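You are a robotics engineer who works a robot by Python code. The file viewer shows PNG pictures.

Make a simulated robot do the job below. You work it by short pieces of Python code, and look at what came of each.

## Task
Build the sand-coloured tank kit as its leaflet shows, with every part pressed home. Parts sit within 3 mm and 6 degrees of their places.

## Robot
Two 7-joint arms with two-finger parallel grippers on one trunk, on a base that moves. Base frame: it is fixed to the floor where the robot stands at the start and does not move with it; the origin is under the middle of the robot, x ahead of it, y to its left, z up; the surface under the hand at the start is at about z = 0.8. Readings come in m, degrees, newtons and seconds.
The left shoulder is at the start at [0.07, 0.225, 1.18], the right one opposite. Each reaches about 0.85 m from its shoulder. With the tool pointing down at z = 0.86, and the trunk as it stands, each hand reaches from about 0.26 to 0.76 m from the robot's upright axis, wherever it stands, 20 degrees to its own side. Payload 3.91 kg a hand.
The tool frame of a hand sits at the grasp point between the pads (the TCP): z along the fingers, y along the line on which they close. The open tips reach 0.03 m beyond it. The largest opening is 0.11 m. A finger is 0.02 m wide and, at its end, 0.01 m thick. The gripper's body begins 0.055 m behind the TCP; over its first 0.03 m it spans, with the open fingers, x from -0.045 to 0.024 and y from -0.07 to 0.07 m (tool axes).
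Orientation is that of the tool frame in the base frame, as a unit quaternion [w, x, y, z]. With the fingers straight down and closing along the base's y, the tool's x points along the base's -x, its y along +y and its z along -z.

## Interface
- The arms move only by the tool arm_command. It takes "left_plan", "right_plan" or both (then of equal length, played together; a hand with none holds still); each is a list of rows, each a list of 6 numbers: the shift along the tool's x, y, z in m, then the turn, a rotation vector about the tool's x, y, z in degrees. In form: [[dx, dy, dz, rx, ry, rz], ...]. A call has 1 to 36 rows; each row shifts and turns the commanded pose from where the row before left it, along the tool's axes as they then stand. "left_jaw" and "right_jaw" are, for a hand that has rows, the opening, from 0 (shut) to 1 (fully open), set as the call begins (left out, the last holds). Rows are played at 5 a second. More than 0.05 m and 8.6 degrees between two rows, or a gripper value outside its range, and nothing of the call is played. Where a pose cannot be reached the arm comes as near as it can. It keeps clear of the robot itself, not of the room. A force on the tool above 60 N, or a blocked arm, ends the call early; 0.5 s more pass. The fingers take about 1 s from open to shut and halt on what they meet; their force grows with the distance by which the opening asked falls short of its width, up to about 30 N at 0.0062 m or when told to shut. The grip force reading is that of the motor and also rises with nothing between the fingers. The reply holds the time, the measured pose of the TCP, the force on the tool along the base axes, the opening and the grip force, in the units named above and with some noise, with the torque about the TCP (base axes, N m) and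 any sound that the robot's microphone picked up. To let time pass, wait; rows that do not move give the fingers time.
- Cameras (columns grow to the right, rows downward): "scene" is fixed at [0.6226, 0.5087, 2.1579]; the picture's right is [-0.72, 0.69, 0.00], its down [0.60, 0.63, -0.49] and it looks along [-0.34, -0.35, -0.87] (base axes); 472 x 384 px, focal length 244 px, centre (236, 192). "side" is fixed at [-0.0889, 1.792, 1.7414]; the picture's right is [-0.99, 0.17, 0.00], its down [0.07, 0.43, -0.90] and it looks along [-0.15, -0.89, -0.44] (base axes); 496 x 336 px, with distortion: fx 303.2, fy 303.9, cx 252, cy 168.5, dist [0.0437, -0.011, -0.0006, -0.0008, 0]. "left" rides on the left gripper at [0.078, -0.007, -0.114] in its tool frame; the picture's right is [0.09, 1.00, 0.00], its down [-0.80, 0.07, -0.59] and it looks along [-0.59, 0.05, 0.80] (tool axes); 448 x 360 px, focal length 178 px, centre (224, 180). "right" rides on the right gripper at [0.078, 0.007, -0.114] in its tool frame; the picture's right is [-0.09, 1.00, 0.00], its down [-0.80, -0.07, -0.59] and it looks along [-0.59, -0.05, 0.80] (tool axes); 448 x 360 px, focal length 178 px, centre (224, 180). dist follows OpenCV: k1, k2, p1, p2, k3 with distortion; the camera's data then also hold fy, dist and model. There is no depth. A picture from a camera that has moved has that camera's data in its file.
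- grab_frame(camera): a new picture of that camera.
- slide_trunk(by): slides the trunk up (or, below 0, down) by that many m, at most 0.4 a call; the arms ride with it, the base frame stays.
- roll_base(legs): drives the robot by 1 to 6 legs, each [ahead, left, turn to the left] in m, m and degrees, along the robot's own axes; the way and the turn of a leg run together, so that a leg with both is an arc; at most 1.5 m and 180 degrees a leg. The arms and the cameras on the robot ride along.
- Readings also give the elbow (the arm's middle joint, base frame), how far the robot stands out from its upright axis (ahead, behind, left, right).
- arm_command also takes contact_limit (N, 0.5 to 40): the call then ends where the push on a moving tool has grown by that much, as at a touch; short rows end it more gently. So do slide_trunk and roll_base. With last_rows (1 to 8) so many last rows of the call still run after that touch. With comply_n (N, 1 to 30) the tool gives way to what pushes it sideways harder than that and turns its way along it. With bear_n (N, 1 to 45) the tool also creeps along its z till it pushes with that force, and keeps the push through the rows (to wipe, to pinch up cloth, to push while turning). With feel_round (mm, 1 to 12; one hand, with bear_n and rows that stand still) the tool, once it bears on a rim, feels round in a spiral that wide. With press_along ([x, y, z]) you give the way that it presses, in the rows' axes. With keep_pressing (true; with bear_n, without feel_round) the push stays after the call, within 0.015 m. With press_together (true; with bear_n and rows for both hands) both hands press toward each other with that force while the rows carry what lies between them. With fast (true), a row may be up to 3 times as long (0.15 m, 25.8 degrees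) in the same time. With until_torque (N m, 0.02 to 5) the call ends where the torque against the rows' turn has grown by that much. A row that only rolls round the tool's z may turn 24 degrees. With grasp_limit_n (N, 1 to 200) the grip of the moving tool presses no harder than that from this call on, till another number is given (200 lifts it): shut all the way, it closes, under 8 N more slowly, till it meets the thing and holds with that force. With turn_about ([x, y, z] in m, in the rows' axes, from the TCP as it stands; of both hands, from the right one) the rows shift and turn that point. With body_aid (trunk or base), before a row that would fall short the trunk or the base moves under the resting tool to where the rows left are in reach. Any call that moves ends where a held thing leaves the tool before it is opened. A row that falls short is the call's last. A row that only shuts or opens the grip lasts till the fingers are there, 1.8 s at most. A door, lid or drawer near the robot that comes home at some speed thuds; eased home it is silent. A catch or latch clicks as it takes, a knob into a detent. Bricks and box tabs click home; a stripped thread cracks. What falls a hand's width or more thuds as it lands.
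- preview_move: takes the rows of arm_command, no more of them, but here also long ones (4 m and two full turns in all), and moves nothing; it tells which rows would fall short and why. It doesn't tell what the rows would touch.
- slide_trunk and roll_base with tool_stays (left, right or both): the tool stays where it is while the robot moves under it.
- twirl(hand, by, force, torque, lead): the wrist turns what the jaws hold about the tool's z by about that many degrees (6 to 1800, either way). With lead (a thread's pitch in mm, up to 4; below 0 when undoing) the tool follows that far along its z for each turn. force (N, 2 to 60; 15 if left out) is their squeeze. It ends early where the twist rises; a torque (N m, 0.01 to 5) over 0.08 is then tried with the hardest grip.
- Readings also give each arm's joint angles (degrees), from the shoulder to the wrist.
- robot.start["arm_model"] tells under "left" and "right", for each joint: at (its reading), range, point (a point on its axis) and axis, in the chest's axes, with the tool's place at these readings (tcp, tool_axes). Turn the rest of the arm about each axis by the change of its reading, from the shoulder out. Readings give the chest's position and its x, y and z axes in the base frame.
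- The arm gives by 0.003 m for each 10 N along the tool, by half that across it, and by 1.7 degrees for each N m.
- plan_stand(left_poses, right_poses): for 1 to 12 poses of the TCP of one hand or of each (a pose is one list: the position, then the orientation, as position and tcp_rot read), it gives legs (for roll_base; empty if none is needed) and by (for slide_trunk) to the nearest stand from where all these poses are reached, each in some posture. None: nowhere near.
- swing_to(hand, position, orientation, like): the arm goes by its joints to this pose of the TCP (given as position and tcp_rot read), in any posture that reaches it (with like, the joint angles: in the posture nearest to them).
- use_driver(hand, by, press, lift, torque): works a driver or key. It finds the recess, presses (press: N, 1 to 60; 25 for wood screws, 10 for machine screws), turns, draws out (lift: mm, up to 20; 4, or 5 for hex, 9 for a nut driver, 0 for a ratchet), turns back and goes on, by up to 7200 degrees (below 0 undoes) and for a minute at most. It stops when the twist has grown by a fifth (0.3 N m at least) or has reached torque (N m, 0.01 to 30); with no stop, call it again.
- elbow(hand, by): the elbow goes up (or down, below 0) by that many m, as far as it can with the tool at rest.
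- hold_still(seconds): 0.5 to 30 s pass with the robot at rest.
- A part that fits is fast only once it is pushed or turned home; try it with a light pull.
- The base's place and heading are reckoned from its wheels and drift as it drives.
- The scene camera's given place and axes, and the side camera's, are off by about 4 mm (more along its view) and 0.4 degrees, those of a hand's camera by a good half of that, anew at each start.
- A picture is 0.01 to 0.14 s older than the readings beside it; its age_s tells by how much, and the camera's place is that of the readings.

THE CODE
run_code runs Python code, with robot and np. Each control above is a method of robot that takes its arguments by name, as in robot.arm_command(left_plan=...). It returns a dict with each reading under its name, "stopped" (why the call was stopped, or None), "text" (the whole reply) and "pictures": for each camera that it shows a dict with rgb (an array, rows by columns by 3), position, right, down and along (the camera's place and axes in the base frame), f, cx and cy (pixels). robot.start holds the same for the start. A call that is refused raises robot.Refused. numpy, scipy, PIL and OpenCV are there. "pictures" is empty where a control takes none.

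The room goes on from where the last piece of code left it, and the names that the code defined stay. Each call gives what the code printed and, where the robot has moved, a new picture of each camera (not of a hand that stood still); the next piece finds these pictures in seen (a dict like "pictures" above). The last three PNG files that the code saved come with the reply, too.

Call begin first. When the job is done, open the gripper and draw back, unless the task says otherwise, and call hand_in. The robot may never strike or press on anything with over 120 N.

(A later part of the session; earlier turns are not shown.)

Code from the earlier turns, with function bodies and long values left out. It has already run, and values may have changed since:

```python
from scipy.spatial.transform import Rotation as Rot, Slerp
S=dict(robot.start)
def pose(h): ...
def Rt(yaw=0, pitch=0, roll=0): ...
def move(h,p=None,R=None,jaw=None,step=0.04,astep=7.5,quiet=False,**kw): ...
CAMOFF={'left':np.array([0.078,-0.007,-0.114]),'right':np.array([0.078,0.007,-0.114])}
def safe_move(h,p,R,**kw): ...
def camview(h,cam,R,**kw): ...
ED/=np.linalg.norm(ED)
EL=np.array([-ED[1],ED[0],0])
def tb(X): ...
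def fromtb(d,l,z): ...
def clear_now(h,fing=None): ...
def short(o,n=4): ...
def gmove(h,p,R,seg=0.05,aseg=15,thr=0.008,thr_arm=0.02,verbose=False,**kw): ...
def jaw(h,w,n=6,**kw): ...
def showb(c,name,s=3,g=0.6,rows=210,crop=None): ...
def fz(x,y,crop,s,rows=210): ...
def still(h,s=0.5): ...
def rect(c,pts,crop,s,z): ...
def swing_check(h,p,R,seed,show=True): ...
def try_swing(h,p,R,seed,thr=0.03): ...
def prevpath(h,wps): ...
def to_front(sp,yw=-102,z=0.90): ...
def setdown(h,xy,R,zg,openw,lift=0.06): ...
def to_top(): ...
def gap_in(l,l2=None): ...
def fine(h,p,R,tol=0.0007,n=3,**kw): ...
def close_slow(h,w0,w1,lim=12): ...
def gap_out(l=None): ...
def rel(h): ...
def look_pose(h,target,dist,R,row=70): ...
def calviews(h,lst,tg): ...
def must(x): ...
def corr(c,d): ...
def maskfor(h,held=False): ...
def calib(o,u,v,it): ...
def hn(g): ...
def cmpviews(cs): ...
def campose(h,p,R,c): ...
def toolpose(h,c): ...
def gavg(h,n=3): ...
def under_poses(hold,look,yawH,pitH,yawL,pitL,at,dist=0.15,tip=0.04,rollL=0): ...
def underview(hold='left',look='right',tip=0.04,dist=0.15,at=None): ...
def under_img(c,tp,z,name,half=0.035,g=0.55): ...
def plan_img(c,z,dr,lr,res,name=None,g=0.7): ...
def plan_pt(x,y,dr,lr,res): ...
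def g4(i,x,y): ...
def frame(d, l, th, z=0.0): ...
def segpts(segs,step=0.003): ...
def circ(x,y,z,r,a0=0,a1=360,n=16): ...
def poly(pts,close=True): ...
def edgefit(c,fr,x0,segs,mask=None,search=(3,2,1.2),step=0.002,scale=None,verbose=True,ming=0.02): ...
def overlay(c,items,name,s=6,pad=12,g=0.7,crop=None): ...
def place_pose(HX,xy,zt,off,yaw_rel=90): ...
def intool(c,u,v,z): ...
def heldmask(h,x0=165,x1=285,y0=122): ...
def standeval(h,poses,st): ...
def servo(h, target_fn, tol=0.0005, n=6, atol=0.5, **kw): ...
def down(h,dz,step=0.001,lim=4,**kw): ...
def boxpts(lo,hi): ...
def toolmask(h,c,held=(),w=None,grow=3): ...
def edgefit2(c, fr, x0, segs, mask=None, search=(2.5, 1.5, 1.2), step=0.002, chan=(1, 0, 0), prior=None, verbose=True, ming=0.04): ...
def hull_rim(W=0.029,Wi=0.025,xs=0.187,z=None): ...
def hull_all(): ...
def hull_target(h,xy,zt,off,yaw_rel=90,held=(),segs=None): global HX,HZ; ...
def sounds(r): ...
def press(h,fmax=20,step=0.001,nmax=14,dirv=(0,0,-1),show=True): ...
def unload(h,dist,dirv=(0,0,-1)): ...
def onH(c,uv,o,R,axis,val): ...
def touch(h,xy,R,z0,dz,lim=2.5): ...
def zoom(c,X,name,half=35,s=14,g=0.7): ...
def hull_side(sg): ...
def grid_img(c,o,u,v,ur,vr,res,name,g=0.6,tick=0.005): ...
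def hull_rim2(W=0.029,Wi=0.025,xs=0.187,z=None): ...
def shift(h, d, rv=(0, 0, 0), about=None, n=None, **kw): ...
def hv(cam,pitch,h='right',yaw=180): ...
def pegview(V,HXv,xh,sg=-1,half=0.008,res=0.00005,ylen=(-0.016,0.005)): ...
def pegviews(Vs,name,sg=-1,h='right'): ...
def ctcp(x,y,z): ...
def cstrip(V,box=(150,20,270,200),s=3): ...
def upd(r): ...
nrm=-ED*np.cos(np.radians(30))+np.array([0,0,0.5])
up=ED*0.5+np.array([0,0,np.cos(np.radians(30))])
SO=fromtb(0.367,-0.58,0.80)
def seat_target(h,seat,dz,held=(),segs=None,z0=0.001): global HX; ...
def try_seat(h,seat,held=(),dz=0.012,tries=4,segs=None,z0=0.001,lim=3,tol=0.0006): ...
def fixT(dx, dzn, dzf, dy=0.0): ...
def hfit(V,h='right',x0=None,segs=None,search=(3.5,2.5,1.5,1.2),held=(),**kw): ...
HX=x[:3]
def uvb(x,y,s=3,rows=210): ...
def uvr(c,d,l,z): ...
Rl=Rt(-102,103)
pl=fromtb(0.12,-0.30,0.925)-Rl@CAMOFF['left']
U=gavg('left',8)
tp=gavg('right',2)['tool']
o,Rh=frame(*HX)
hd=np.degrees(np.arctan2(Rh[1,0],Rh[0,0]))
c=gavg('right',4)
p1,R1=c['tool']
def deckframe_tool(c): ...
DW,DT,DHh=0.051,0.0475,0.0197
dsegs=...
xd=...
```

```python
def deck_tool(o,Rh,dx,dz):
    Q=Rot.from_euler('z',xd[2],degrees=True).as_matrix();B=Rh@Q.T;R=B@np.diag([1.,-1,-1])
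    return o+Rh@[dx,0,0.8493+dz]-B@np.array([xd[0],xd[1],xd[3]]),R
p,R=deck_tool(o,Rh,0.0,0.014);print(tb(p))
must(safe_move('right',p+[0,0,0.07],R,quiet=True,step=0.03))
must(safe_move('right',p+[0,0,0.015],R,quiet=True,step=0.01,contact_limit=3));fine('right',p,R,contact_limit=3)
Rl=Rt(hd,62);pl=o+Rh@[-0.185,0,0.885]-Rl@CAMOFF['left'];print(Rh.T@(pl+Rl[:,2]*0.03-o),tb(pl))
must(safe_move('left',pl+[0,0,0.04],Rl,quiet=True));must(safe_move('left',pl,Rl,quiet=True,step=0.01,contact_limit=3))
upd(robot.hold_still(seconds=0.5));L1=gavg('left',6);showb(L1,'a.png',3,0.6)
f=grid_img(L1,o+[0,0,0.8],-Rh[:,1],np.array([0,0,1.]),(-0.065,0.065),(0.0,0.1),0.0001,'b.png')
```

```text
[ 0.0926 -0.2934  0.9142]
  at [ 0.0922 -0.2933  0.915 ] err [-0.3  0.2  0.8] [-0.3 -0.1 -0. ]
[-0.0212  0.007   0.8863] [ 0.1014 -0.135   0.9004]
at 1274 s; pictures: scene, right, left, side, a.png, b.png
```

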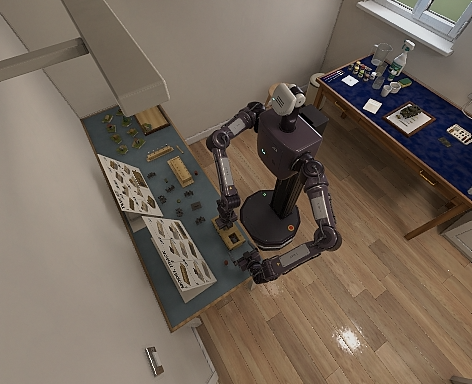

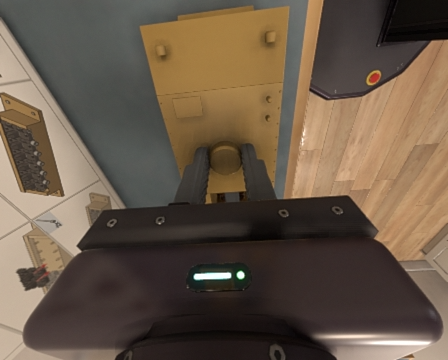

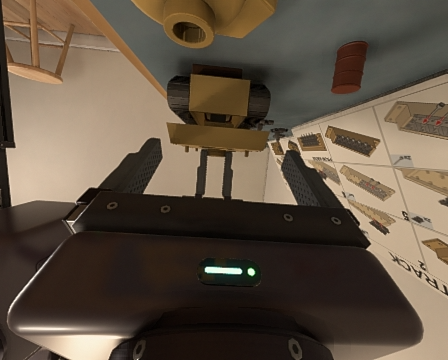

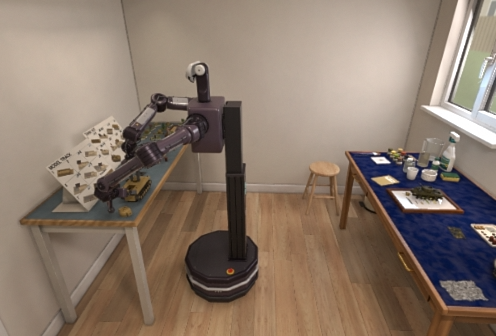

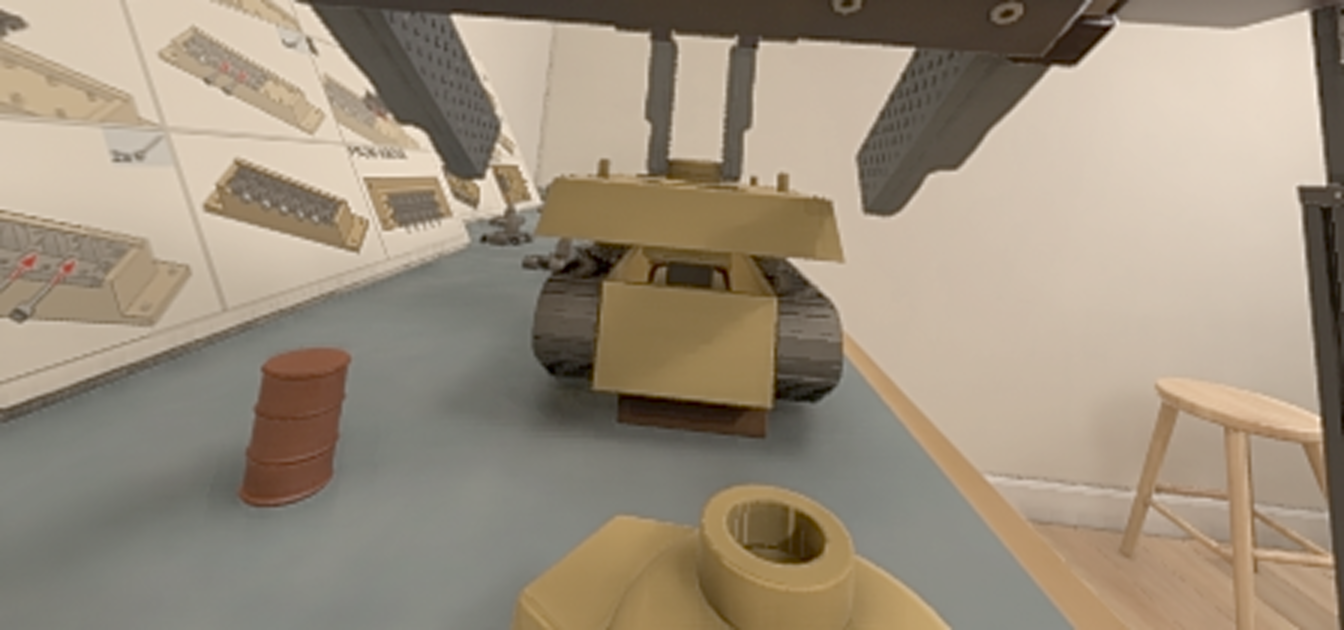

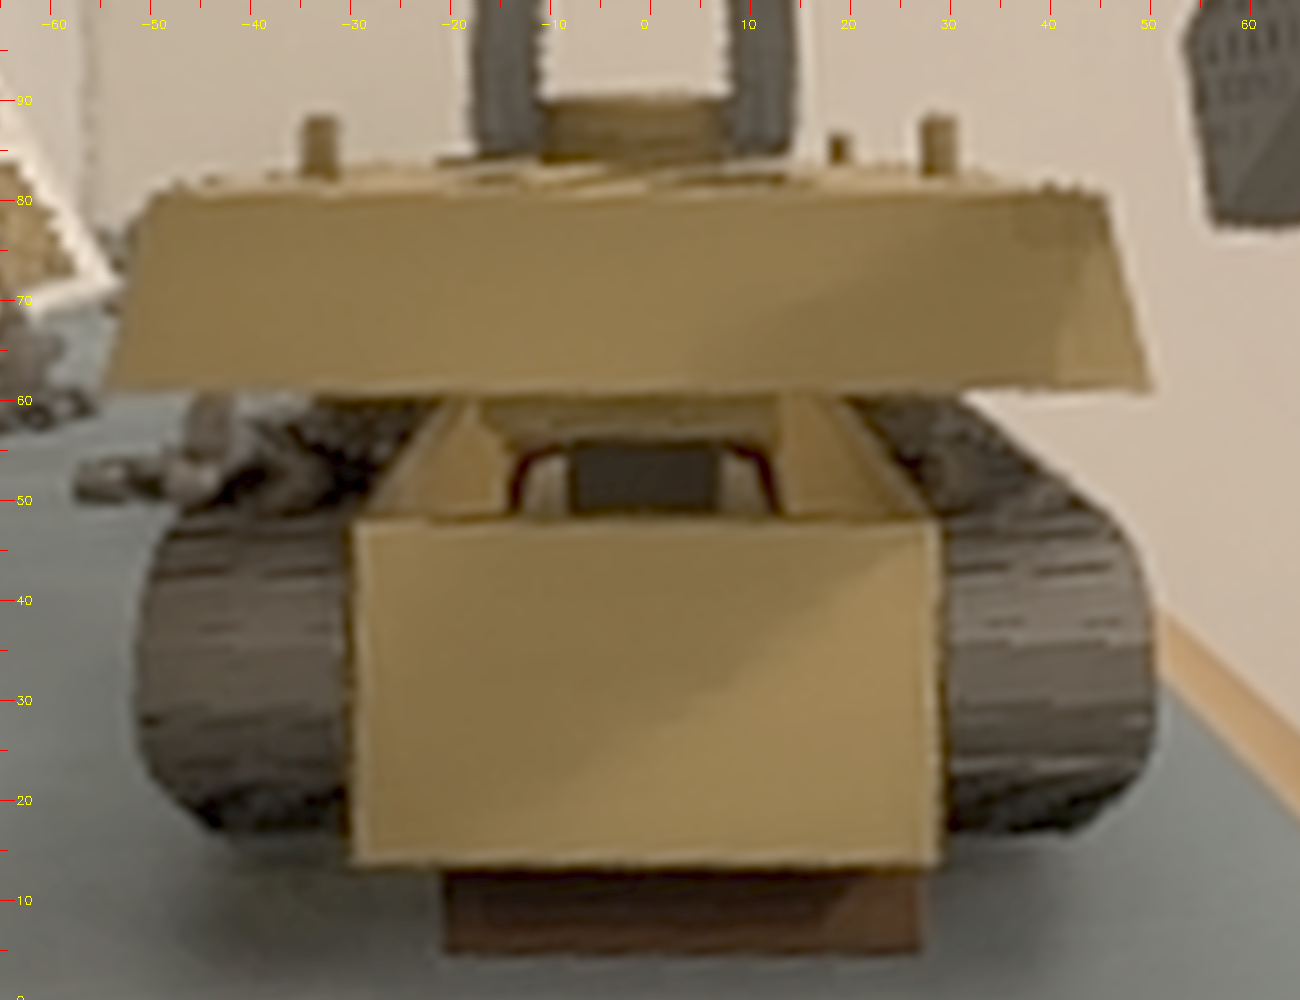

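```python
cr_=gavg('right',6)
f=grid_img(cr_,o+[0,0,0.8433],-Rh[:,1],Rh[:,0],(-0.065,0.065),(0.195,0.225),0.0001,'a.png')
print(Rh.T@(cr_['position']-o))
must(safe_move('left',pl+[0,0,0.05],Rl,quiet=True))
Rs=Rt(hd+70,70);ps=o+Rh@[0.03,-0.235,0.862]-Rs@CAMOFF['left'];print(Rh.T@(ps+Rs[:,2]*0.03-o),tb(ps))
print(prevpath('left',[(o+Rh@[-0.04,-0.12,0.95],Rt(hd+40,60)),(ps,Rs)])[:300])
```

```text
[ 0.1877 -0.0068  1.0285]
[ 0.0788 -0.0804  0.886 ] [-0.0138 -0.2506  0.8963]
every row is in reach
at 1275 s; pictures: scene, left, side, a.png
```

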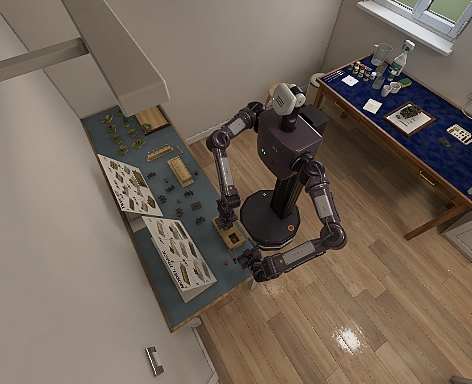

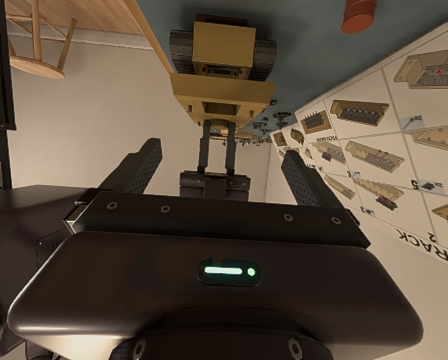

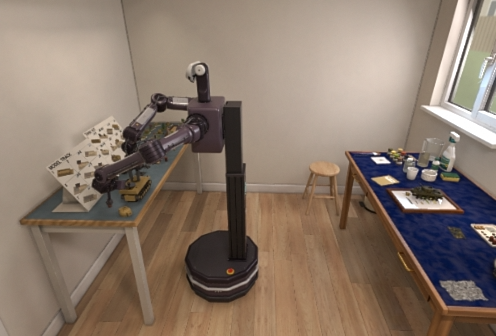

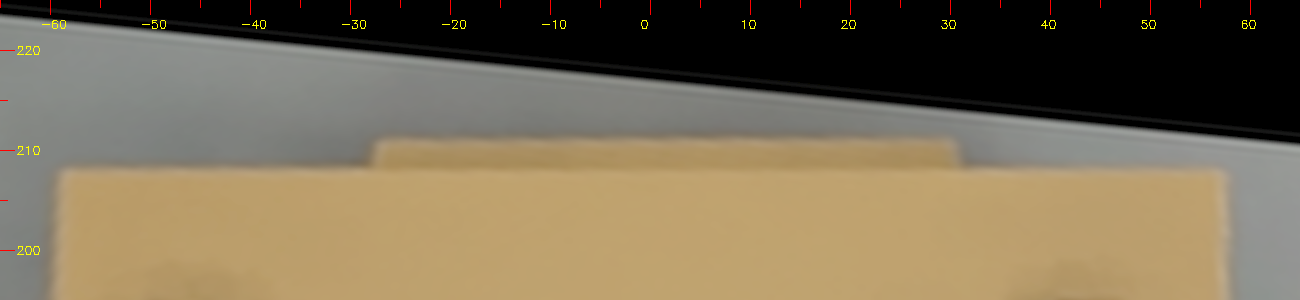

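```python
shift('right',Rh@[0.0025,-0.0016,-0.003],step=0.001,contact_limit=3)
must(safe_move('left',o+Rh@[-0.04,-0.12,0.95],Rt(hd+40,60),quiet=True))
Rs=Rt(hd+70,72);ps=o+Rh@[0.04,-0.235,0.852]-Rs@CAMOFF['left'];print(Rh.T@(ps+Rs[:,2]*0.03-o))
must(safe_move('left',ps-Rs[:,2]*0.04,Rs,quiet=True));must(safe_move('left',ps,Rs,quiet=True,step=0.01,contact_limit=3))
upd(robot.hold_still(seconds=0.5));L2=gavg('left',6);showb(L2,'a.png',3,0.6);print(Rh.T@(L2['position']-o))
f=grid_img(L2,o+Rh@[0,0,0.8],Rh[:,0],np.array([0,0,1.]),(-0.03,0.24),(0.03,0.09),0.00017,'b.png',g=0.5)
```

```text
[ 0.0885 -0.0813  0.8817]
[ 0.0398 -0.2354  0.8536]
at 1283 s; pictures: scene, right, left, side, a.png, b.png
```

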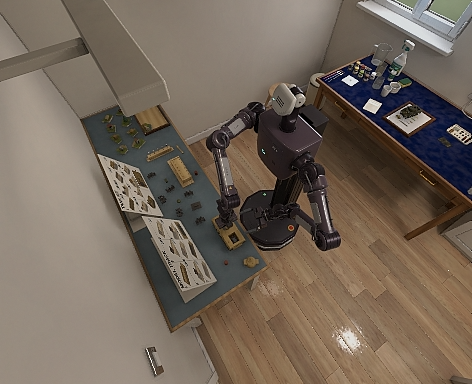

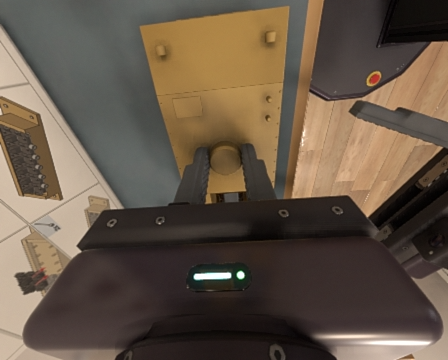

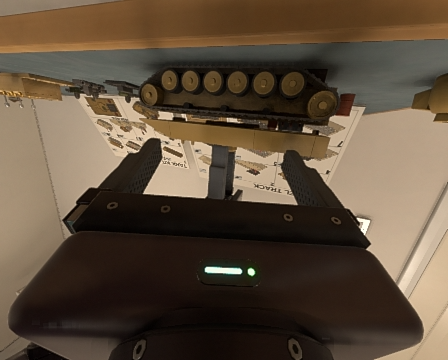

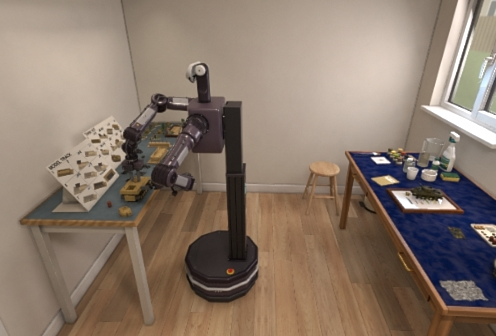

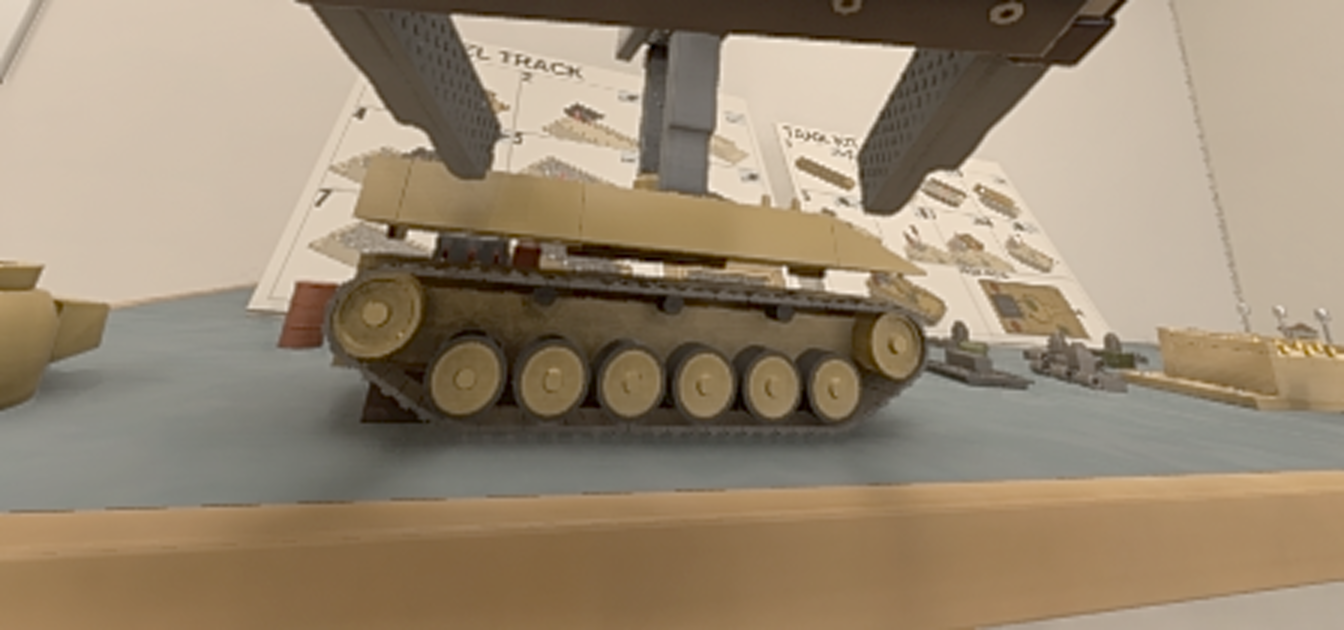

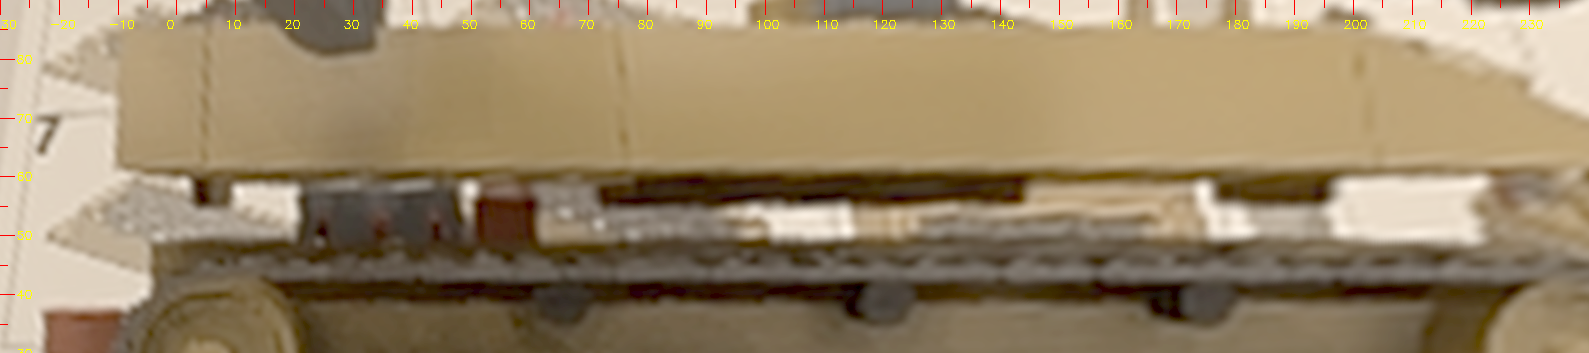

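```python
shift('right',Rh@[0.0007,0,-0.002],step=0.001,contact_limit=3)
r=down('right',0.013,0.0007,3)
L2=gavg('left',4);showb(L2,'a.png',3,0.6)
f=grid_img(L2,o+Rh@[0,0,0.8],Rh[:,0],np.array([0,0,1.]),(-0.03,0.24),(0.03,0.09),0.00017,'b.png',g=0.5)
```

```text
down -> [ 0.0929 -0.2956  0.9039] F [-1.4, 0.5, -0.8] M [-0.04, 0.08, 0.03] w 0.0286 STOP []
at 1286 s; pictures: scene, right, side, a.png, b.png
```

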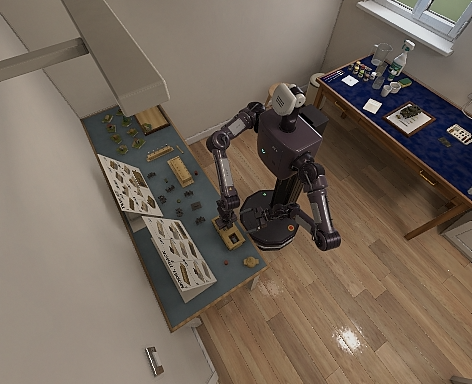

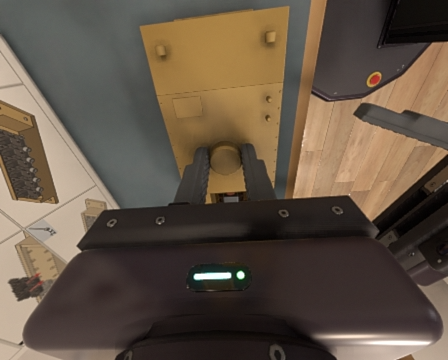

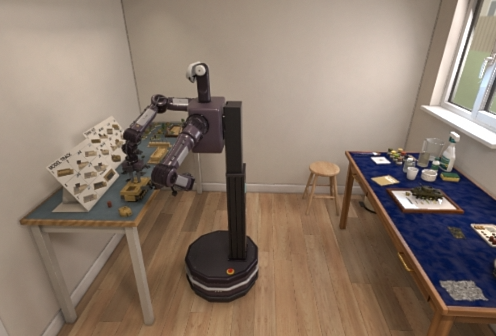

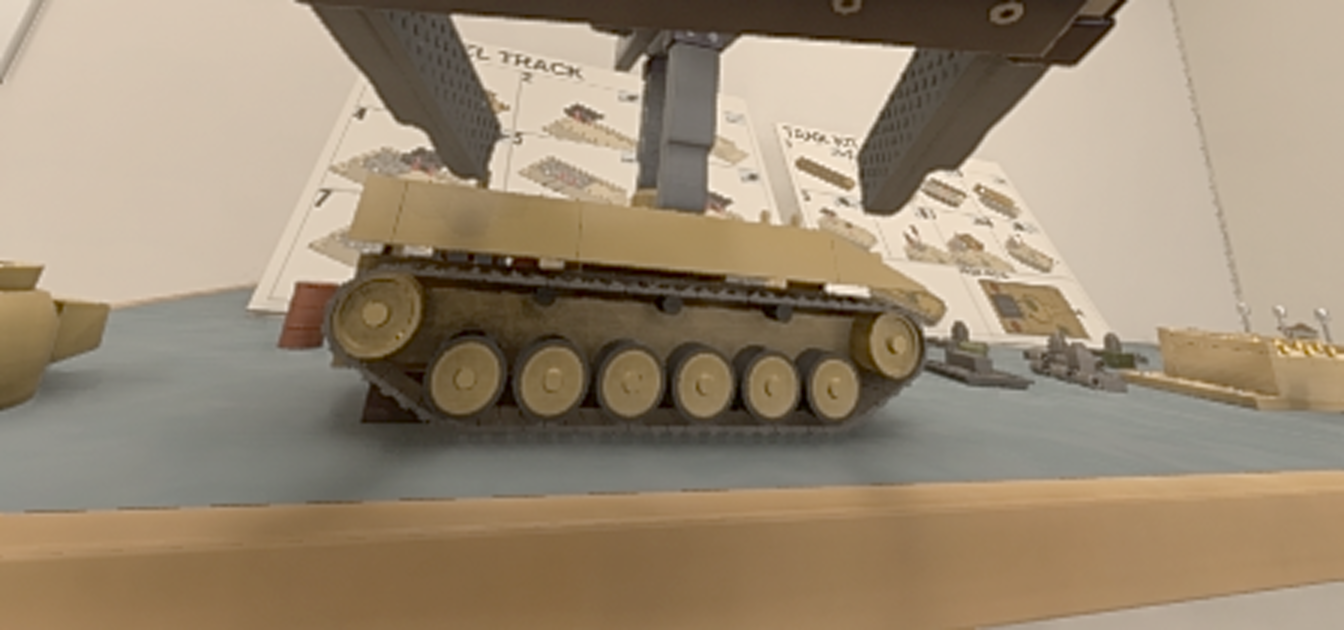

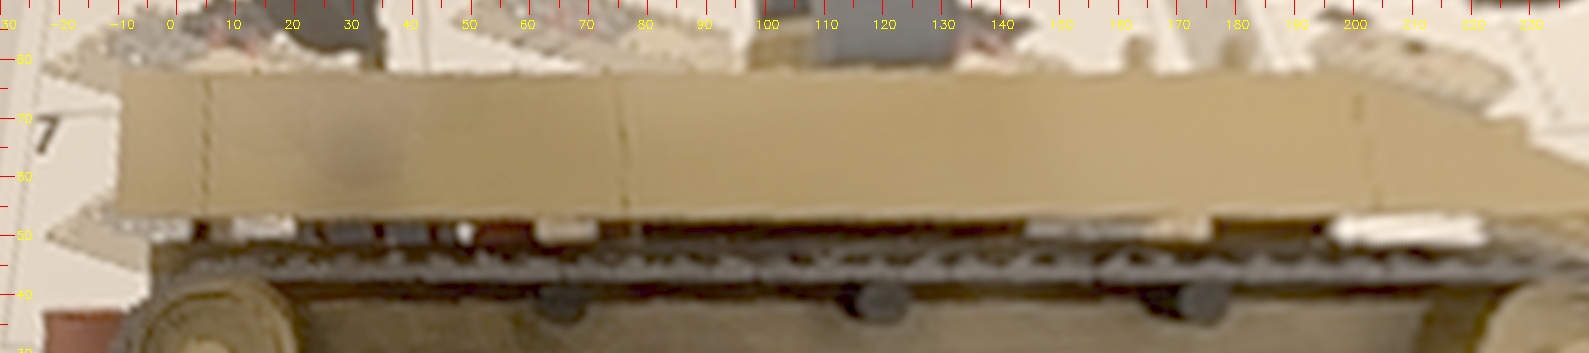

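```python
tot=press('right',8,0.001,9)
L2=gavg('left',4);showb(L2,'a.png',3,0.6)
f=grid_img(L2,o+Rh@[0,0,0.8],Rh[:,0],np.array([0,0,1.]),(-0.03,0.24),(0.03,0.09),0.00017,'b.png',g=0.5)
```

```text
[ 0.0917 -0.2946  0.9023] F [-1.7, -0.9, -0.8] M [-0.01, 0.07, 0.07] w 0.0286 []
   [ 0.0918 -0.2966  0.9019] F [-0.9, 0.8, -0.3] M [0.02, 0.06, 0.04] w 0.0286 []
   [ 0.0921 -0.2966  0.902 ] F [-0.9, -0.1, -0.4] M [0.04, 0.11, 0.08] w 0.0286 []
   [ 0.0913 -0.2973  0.9008] F [-0.4, 0.3, -0.4] M [0.01, 0.03, 0.05] w 0.0286 []
   **  heard: snap t 1290.1
   [ 0.0909 -0.297   0.9008] F [-0.8, -1.4, 2.4] M [0.02, -0.03, 0.03] w 0.0286 ['heard: snap']
   [ 0.0911 -0.2969  0.9008] F [-2.1, -0.5, 4.6] M [0.01, -0.03, 0.02] w 0.0286 []
   [ 0.0911 -0.2969  0.9007] F [-2.7, -0.7, 6.7] M [-0.04, -0.01, 0.01] w 0.0286 []
   [ 0.0925 -0.2959  0.9004] F [-2.5, -1.0, 8.8] M [-0.05, 0.01, 0.03] w 0.0286 []
at 1293 s; pictures: scene, right, side, a.png, b.png
```

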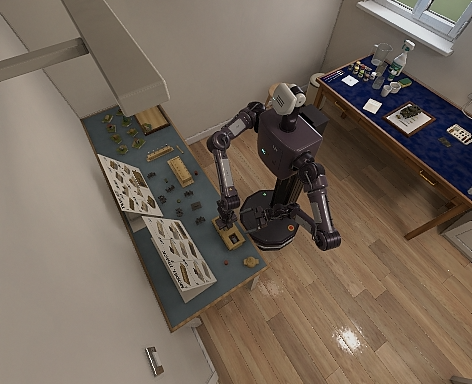

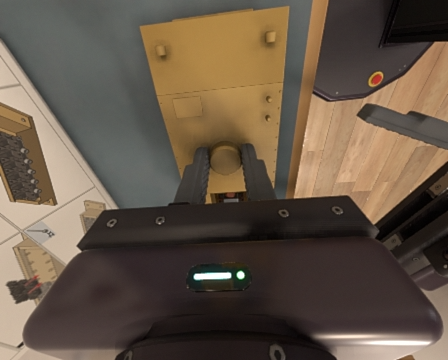

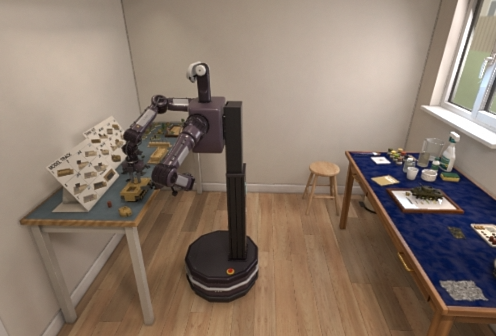

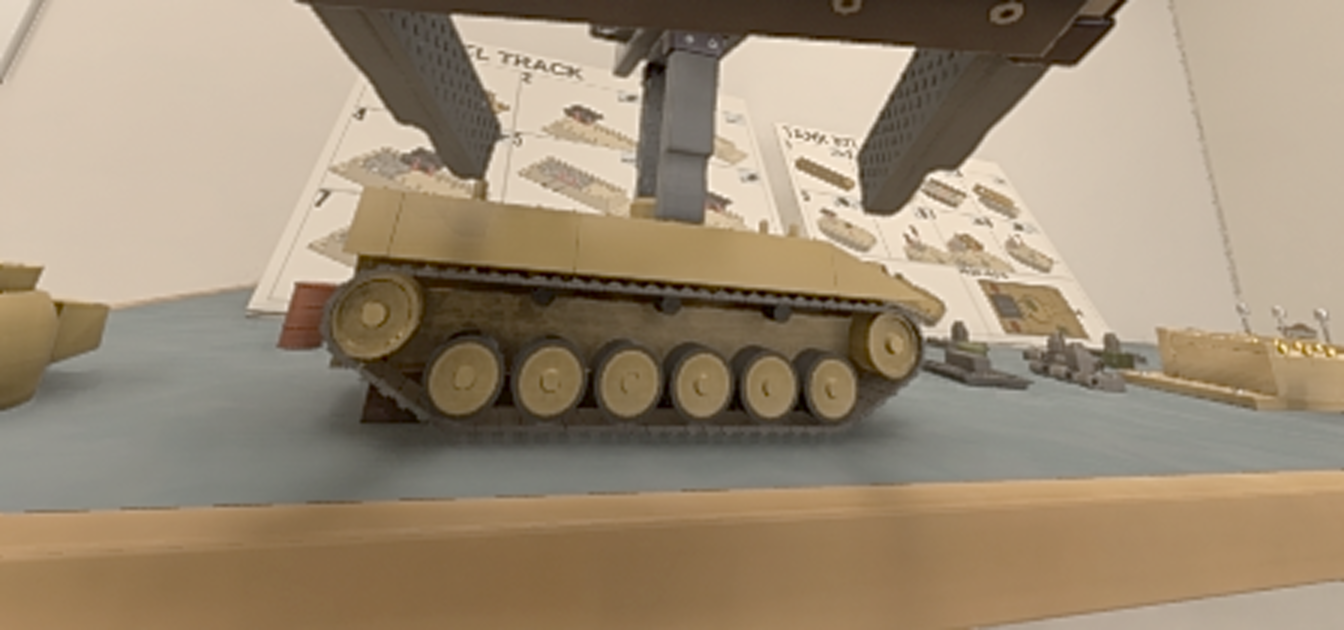

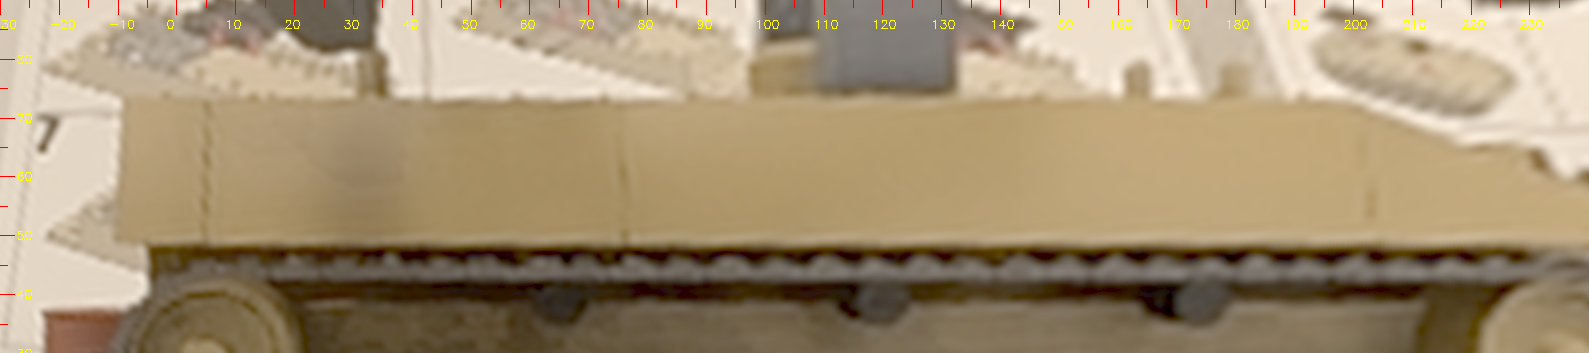

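```python
unload('right',0.004)
jaw('right',0.045,5)
move('right',pose('right')[0]+[0,0,0.06],pose('right')[1],step=0.02,quiet=True)
must(safe_move('left',ps-Rs[:,2]*0.04,Rs,quiet=True));must(safe_move('left',o+Rh@[-0.04,-0.12,0.97],Rt(hd+40,55),quiet=True))
must(safe_move('left',fromtb(0.06,-0.05,1.03),Rt(-102,10),quiet=True))
jaw('right',0.11,3)
K1=camview('right',o+Rh@[0.195,0,1.045],Rt(hd+180,0),quiet=True)
ZD=0.8493+0.0200
f=grid_img(K1,o+[0,0,ZD],Rh[:,0],Rh[:,1],(-0.01,0.22),(-0.06,0.06),0.00015,'a.png');print(Rh.T@(K1['position']-o))
must(safe_move('right',fromtb(0.10,-0.55,1.02),Rt(78,0),quiet=True))
K2=camview('left',o+Rh@[0.0,0,1.045],Rt(hd,0),quiet=True)
f=grid_img(K2,o+[0,0,ZD],Rh[:,0],Rh[:,1],(-0.01,0.22),(-0.06,0.06),0.00015,'b.png');print(Rh.T@(K2['position']-o))
```

```text
unloaded [ 0.0924 -0.2962  0.9005] F [0.2, 1.1, -0.3] []
right t 1295.5 p [0.3188, 0.1087, 0.9] F [0.6, -0.2, -0.2] M [-0.02, -0.01, 0.02] w 0.0449 gf 0.0 j [99.9, -15.6, -120.9, 67.2, -62.1, 21.0, 86.6] | stopped: None
   >> right joints allow a turn about the tool's z of: [100.0, -60.0]
right t 1302.5 p [0.3189, 0.1082, 0.9615] F [0.4, -0.5, -0.9] M [0.0, 0.01, 0.0] w 0.1098 gf 0.0 j [106.1, -13.1, -116.1, 71.1, -66.4, 23.8, 86.7] | stopped: None
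   >> right joints allow a turn about the tool's z of: [90.0, -80.0]
[ 0.193  -0.0001  1.0449]
[0.0019 0.003  1.0463]
at 1307 s; pictures: scene, right, left, side, a.png, b.png
```

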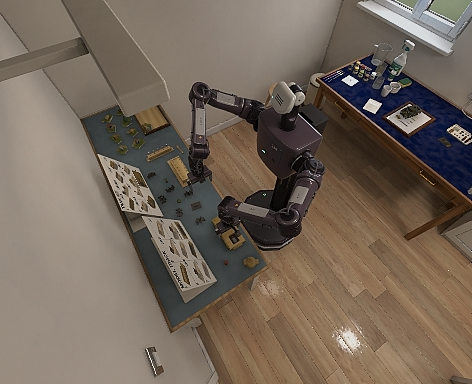

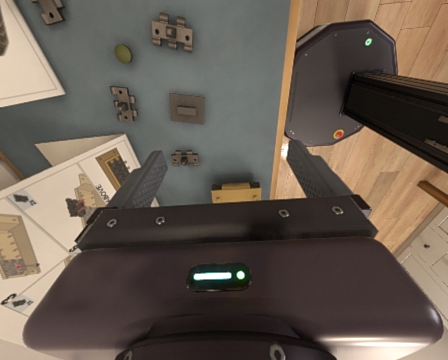

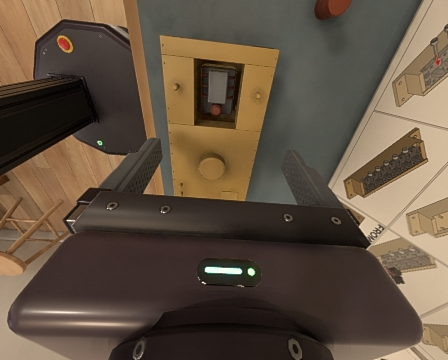

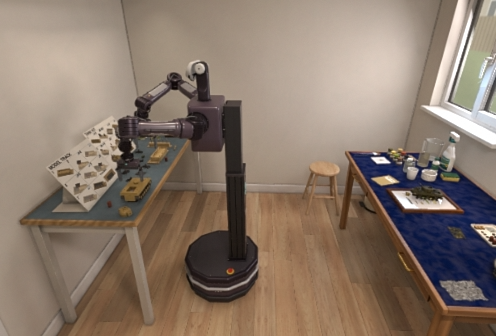

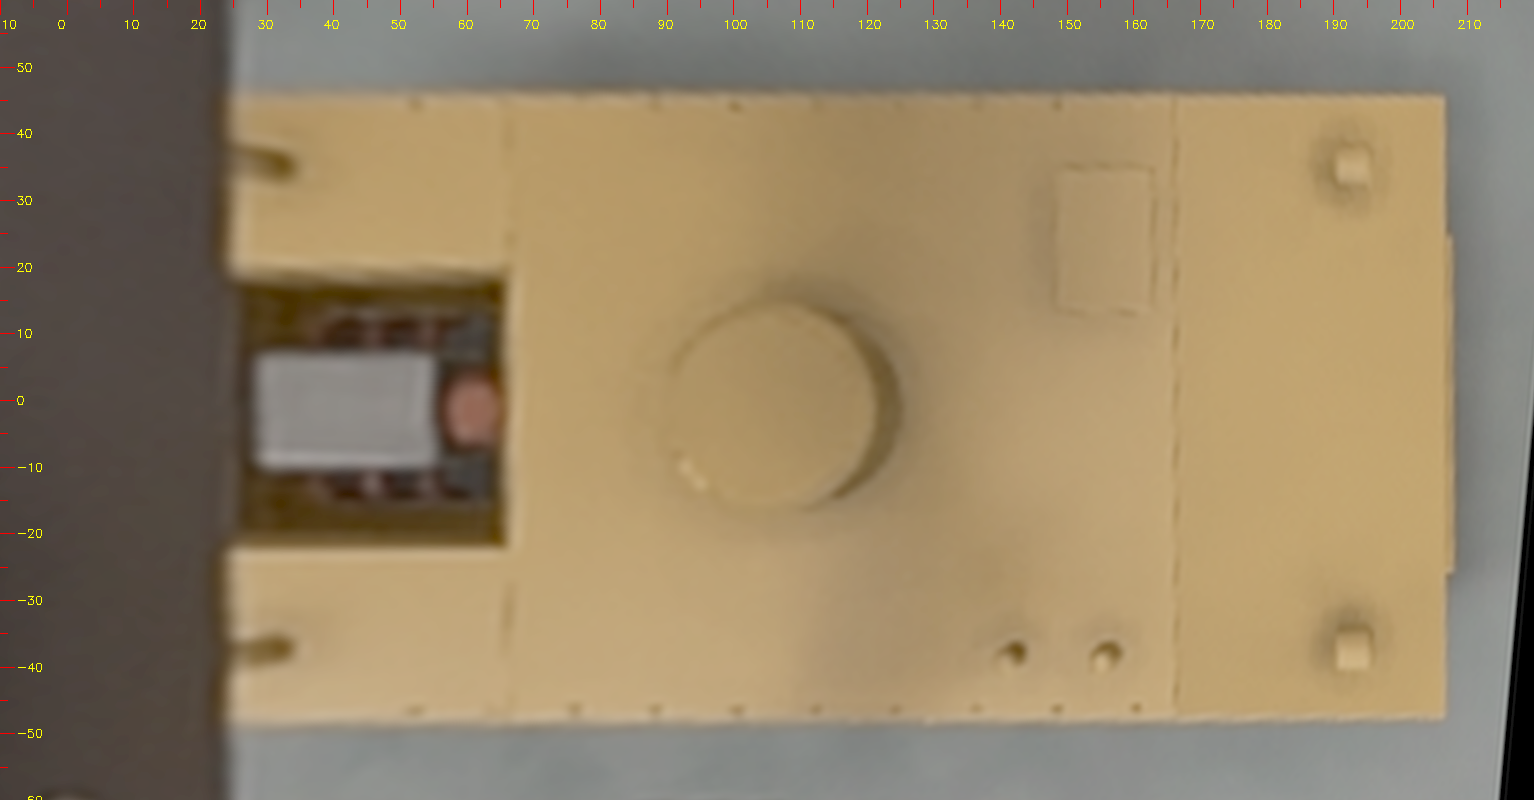

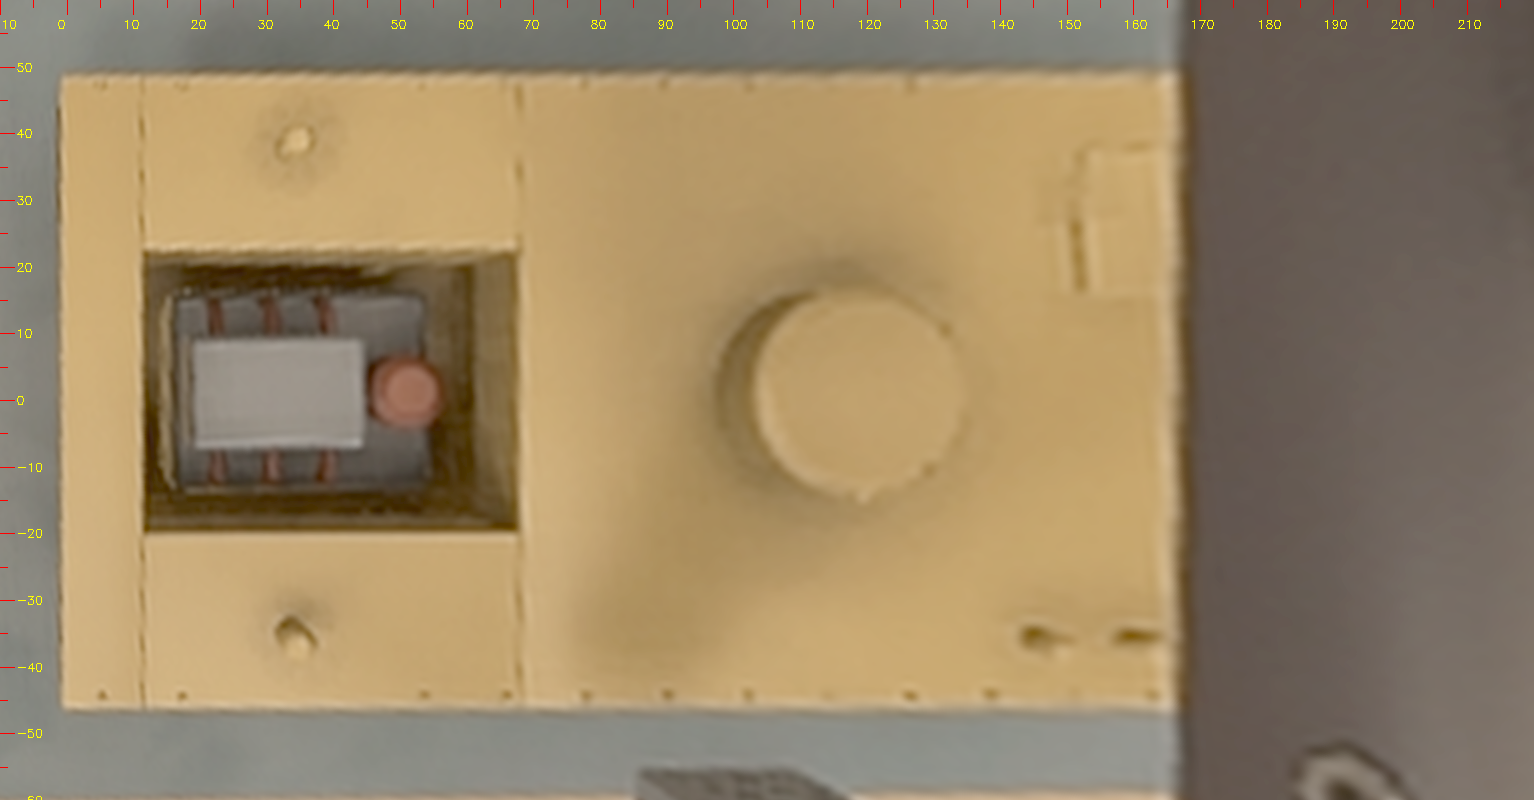

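```python
DT=0.04745;DW=0.052
def deck_segs():
    z=ZD
    s=poly([(0.1676,DT,z),(0,DT,z),(0,-DT,z),(0.1676,-DT,z)],False)
    s+=poly([(0.1676,-DT,z),(0.2097,-DW,0.8493),(0.2097,-0.031,0.8493)],False)+poly([(0.2097,0.031,0.8493),(0.2097,DW,0.8493),(0.1676,DT,z)],False)
    s+=poly([(0.01225,-0.0207,z),(0.01225,0.0207,z),(0.0677,0.0207,z),(0.0677,-0.0207,z)])
    return s
for K,h,n in ((K1,'right','a.png'),(K2,'left','b.png')):
    x=edgefit2(K,frame,[*HX,0.001],deck_segs(),toolmask(h,K,grow=1,w=0.11),search=(3,2,1.5,1.2))
HX=x[:3];o,Rh=frame(*HX);hd=np.degrees(np.arctan2(Rh[1,0],Rh[0,0]))
must(safe_move('left',fromtb(0.06,-0.08,1.03),Rt(-102,10),quiet=True))
must(safe_move('right',fromtb(0.20,-0.66,1.05),Rt(-5,30),quiet=True))
R=Rt(-12,48);cam=SO+up*0.125-EL*0.075+nrm*0.175;p=cam-R@CAMOFF['right'];print(tb(p),(p+R[:,2]*0.03-SO)@nrm)
gmove('right',p,R)
upd(robot.hold_still(seconds=0.5));c=gavg('right',8)
f=grid_img(c,SO,-EL,up,(0.0,0.22),(0.005,0.20),0.00016,'b.png',g=1.0)
```

```text
fit [  0.0926  -0.1813 -90.6155  -0.0009] n 241 / 373 rms px 0.29
fit [  0.0951  -0.1819 -90.6104   0.0006] n 298 / 373 rms px 0.31
[ 0.4113 -0.6644  0.9774] 0.017928924783134667
[ 0.4096 -0.663   0.9766] [95.3, 28.4, -122.0, 58.3, -27.0, -9.3, 126.1] {'h0': 0.01, 'h2': 0.089, 'h1': 0.09, 'wrist': 0.129} elbow [-0.0384 -0.7658  1.2634] F [-0.1, 0.8, -0.5]
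at 1319 s; pictures: scene, right, left, side, b.png
```

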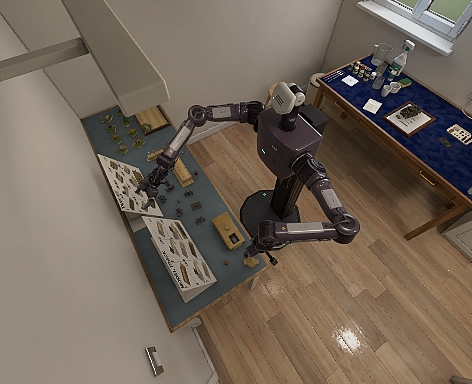

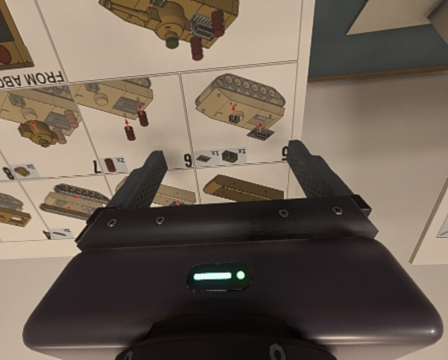

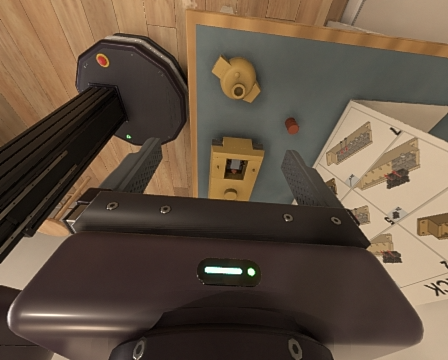

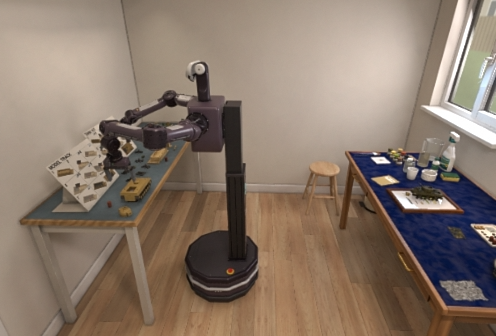

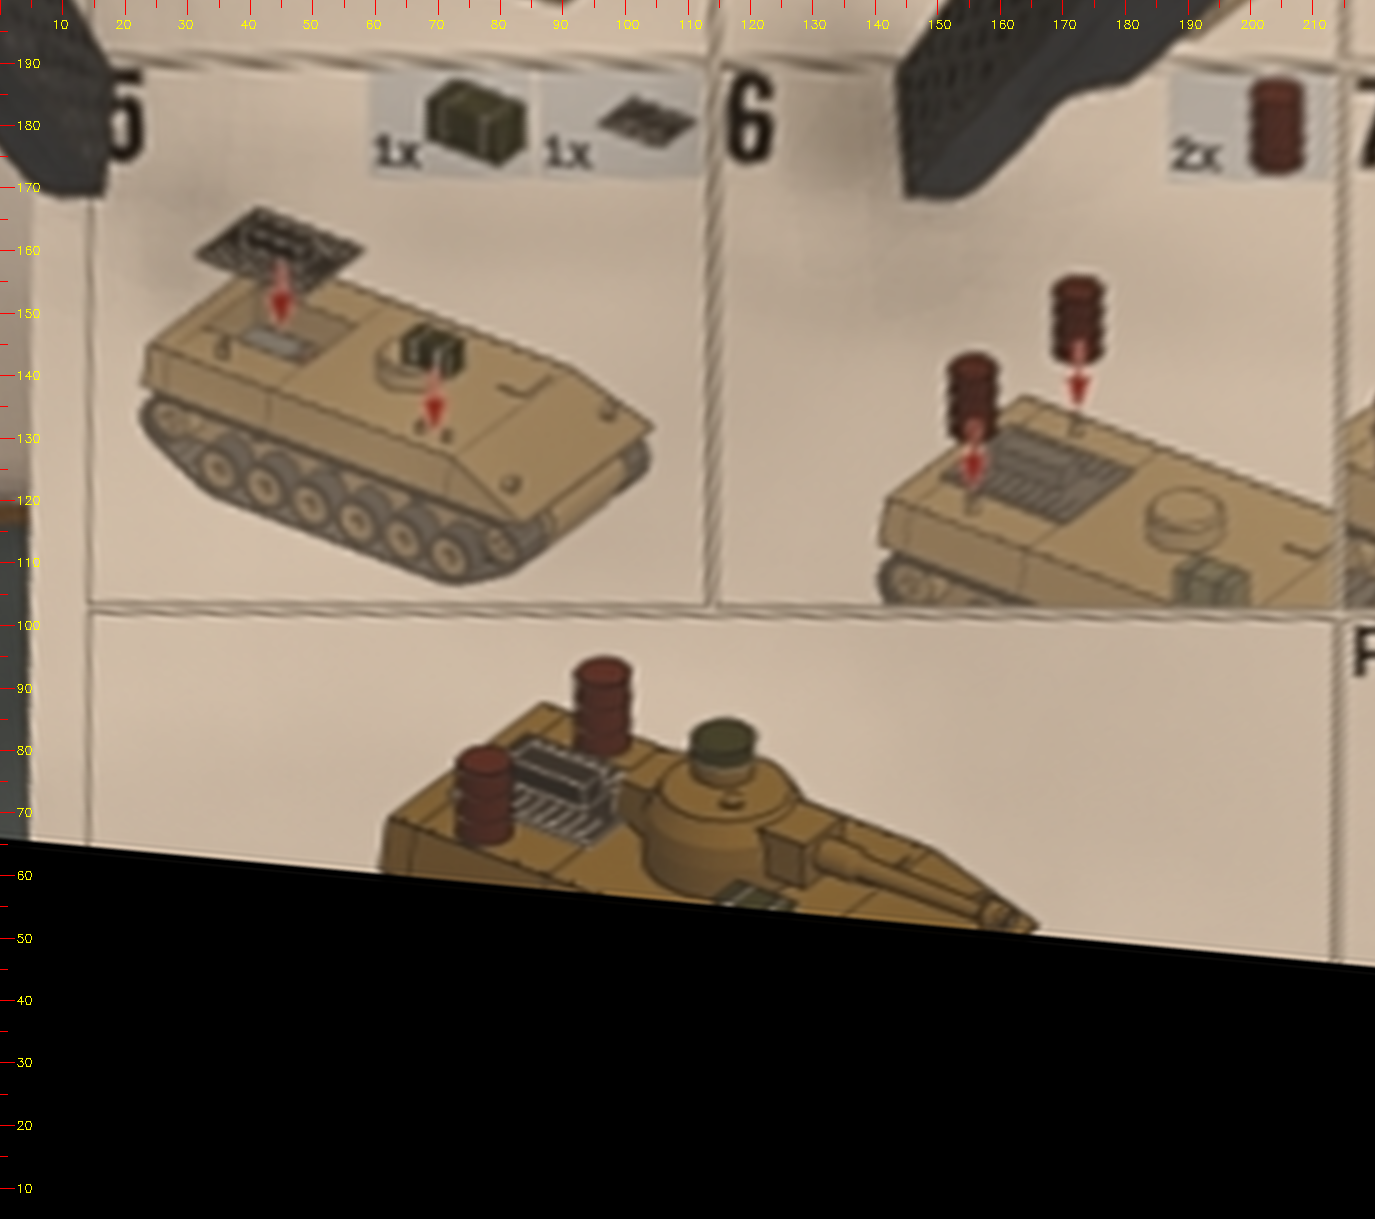

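```python
pr_,Rr_=pose('right');move('right',pr_+nrm*0.08,Rr_,quiet=True,step=0.02)
must(safe_move('right',fromtb(0.23,-0.80,0.95),Rt(-5,15),quiet=True,jaw=0.06/0.11))
B1=camview('right',fromtb(0.135,-0.814,0.945),Rt(-10,22),quiet=True);print(tb(pose('right')[0]))
BX=fromtb(0.246,-0.814,0.812)
f=zoom(B1,BX,'a.png',28,16,0.5)
must(safe_move('right',fromtb(0.24,-0.80,0.92),Rt(30,10),quiet=True))
B2=camview('right',fromtb(0.246,-0.875,0.975),Rt(78,0),quiet=True)
f=grid_img(B2,fromtb(0,0,0.815),-EL,ED,(0.785,0.845),(0.22,0.275),0.00006,'b.png',g=0.5)
```

```text
[ 0.2484 -0.8173  0.8701]
at 1327 s; pictures: scene, right, side, a.png, b.png
```

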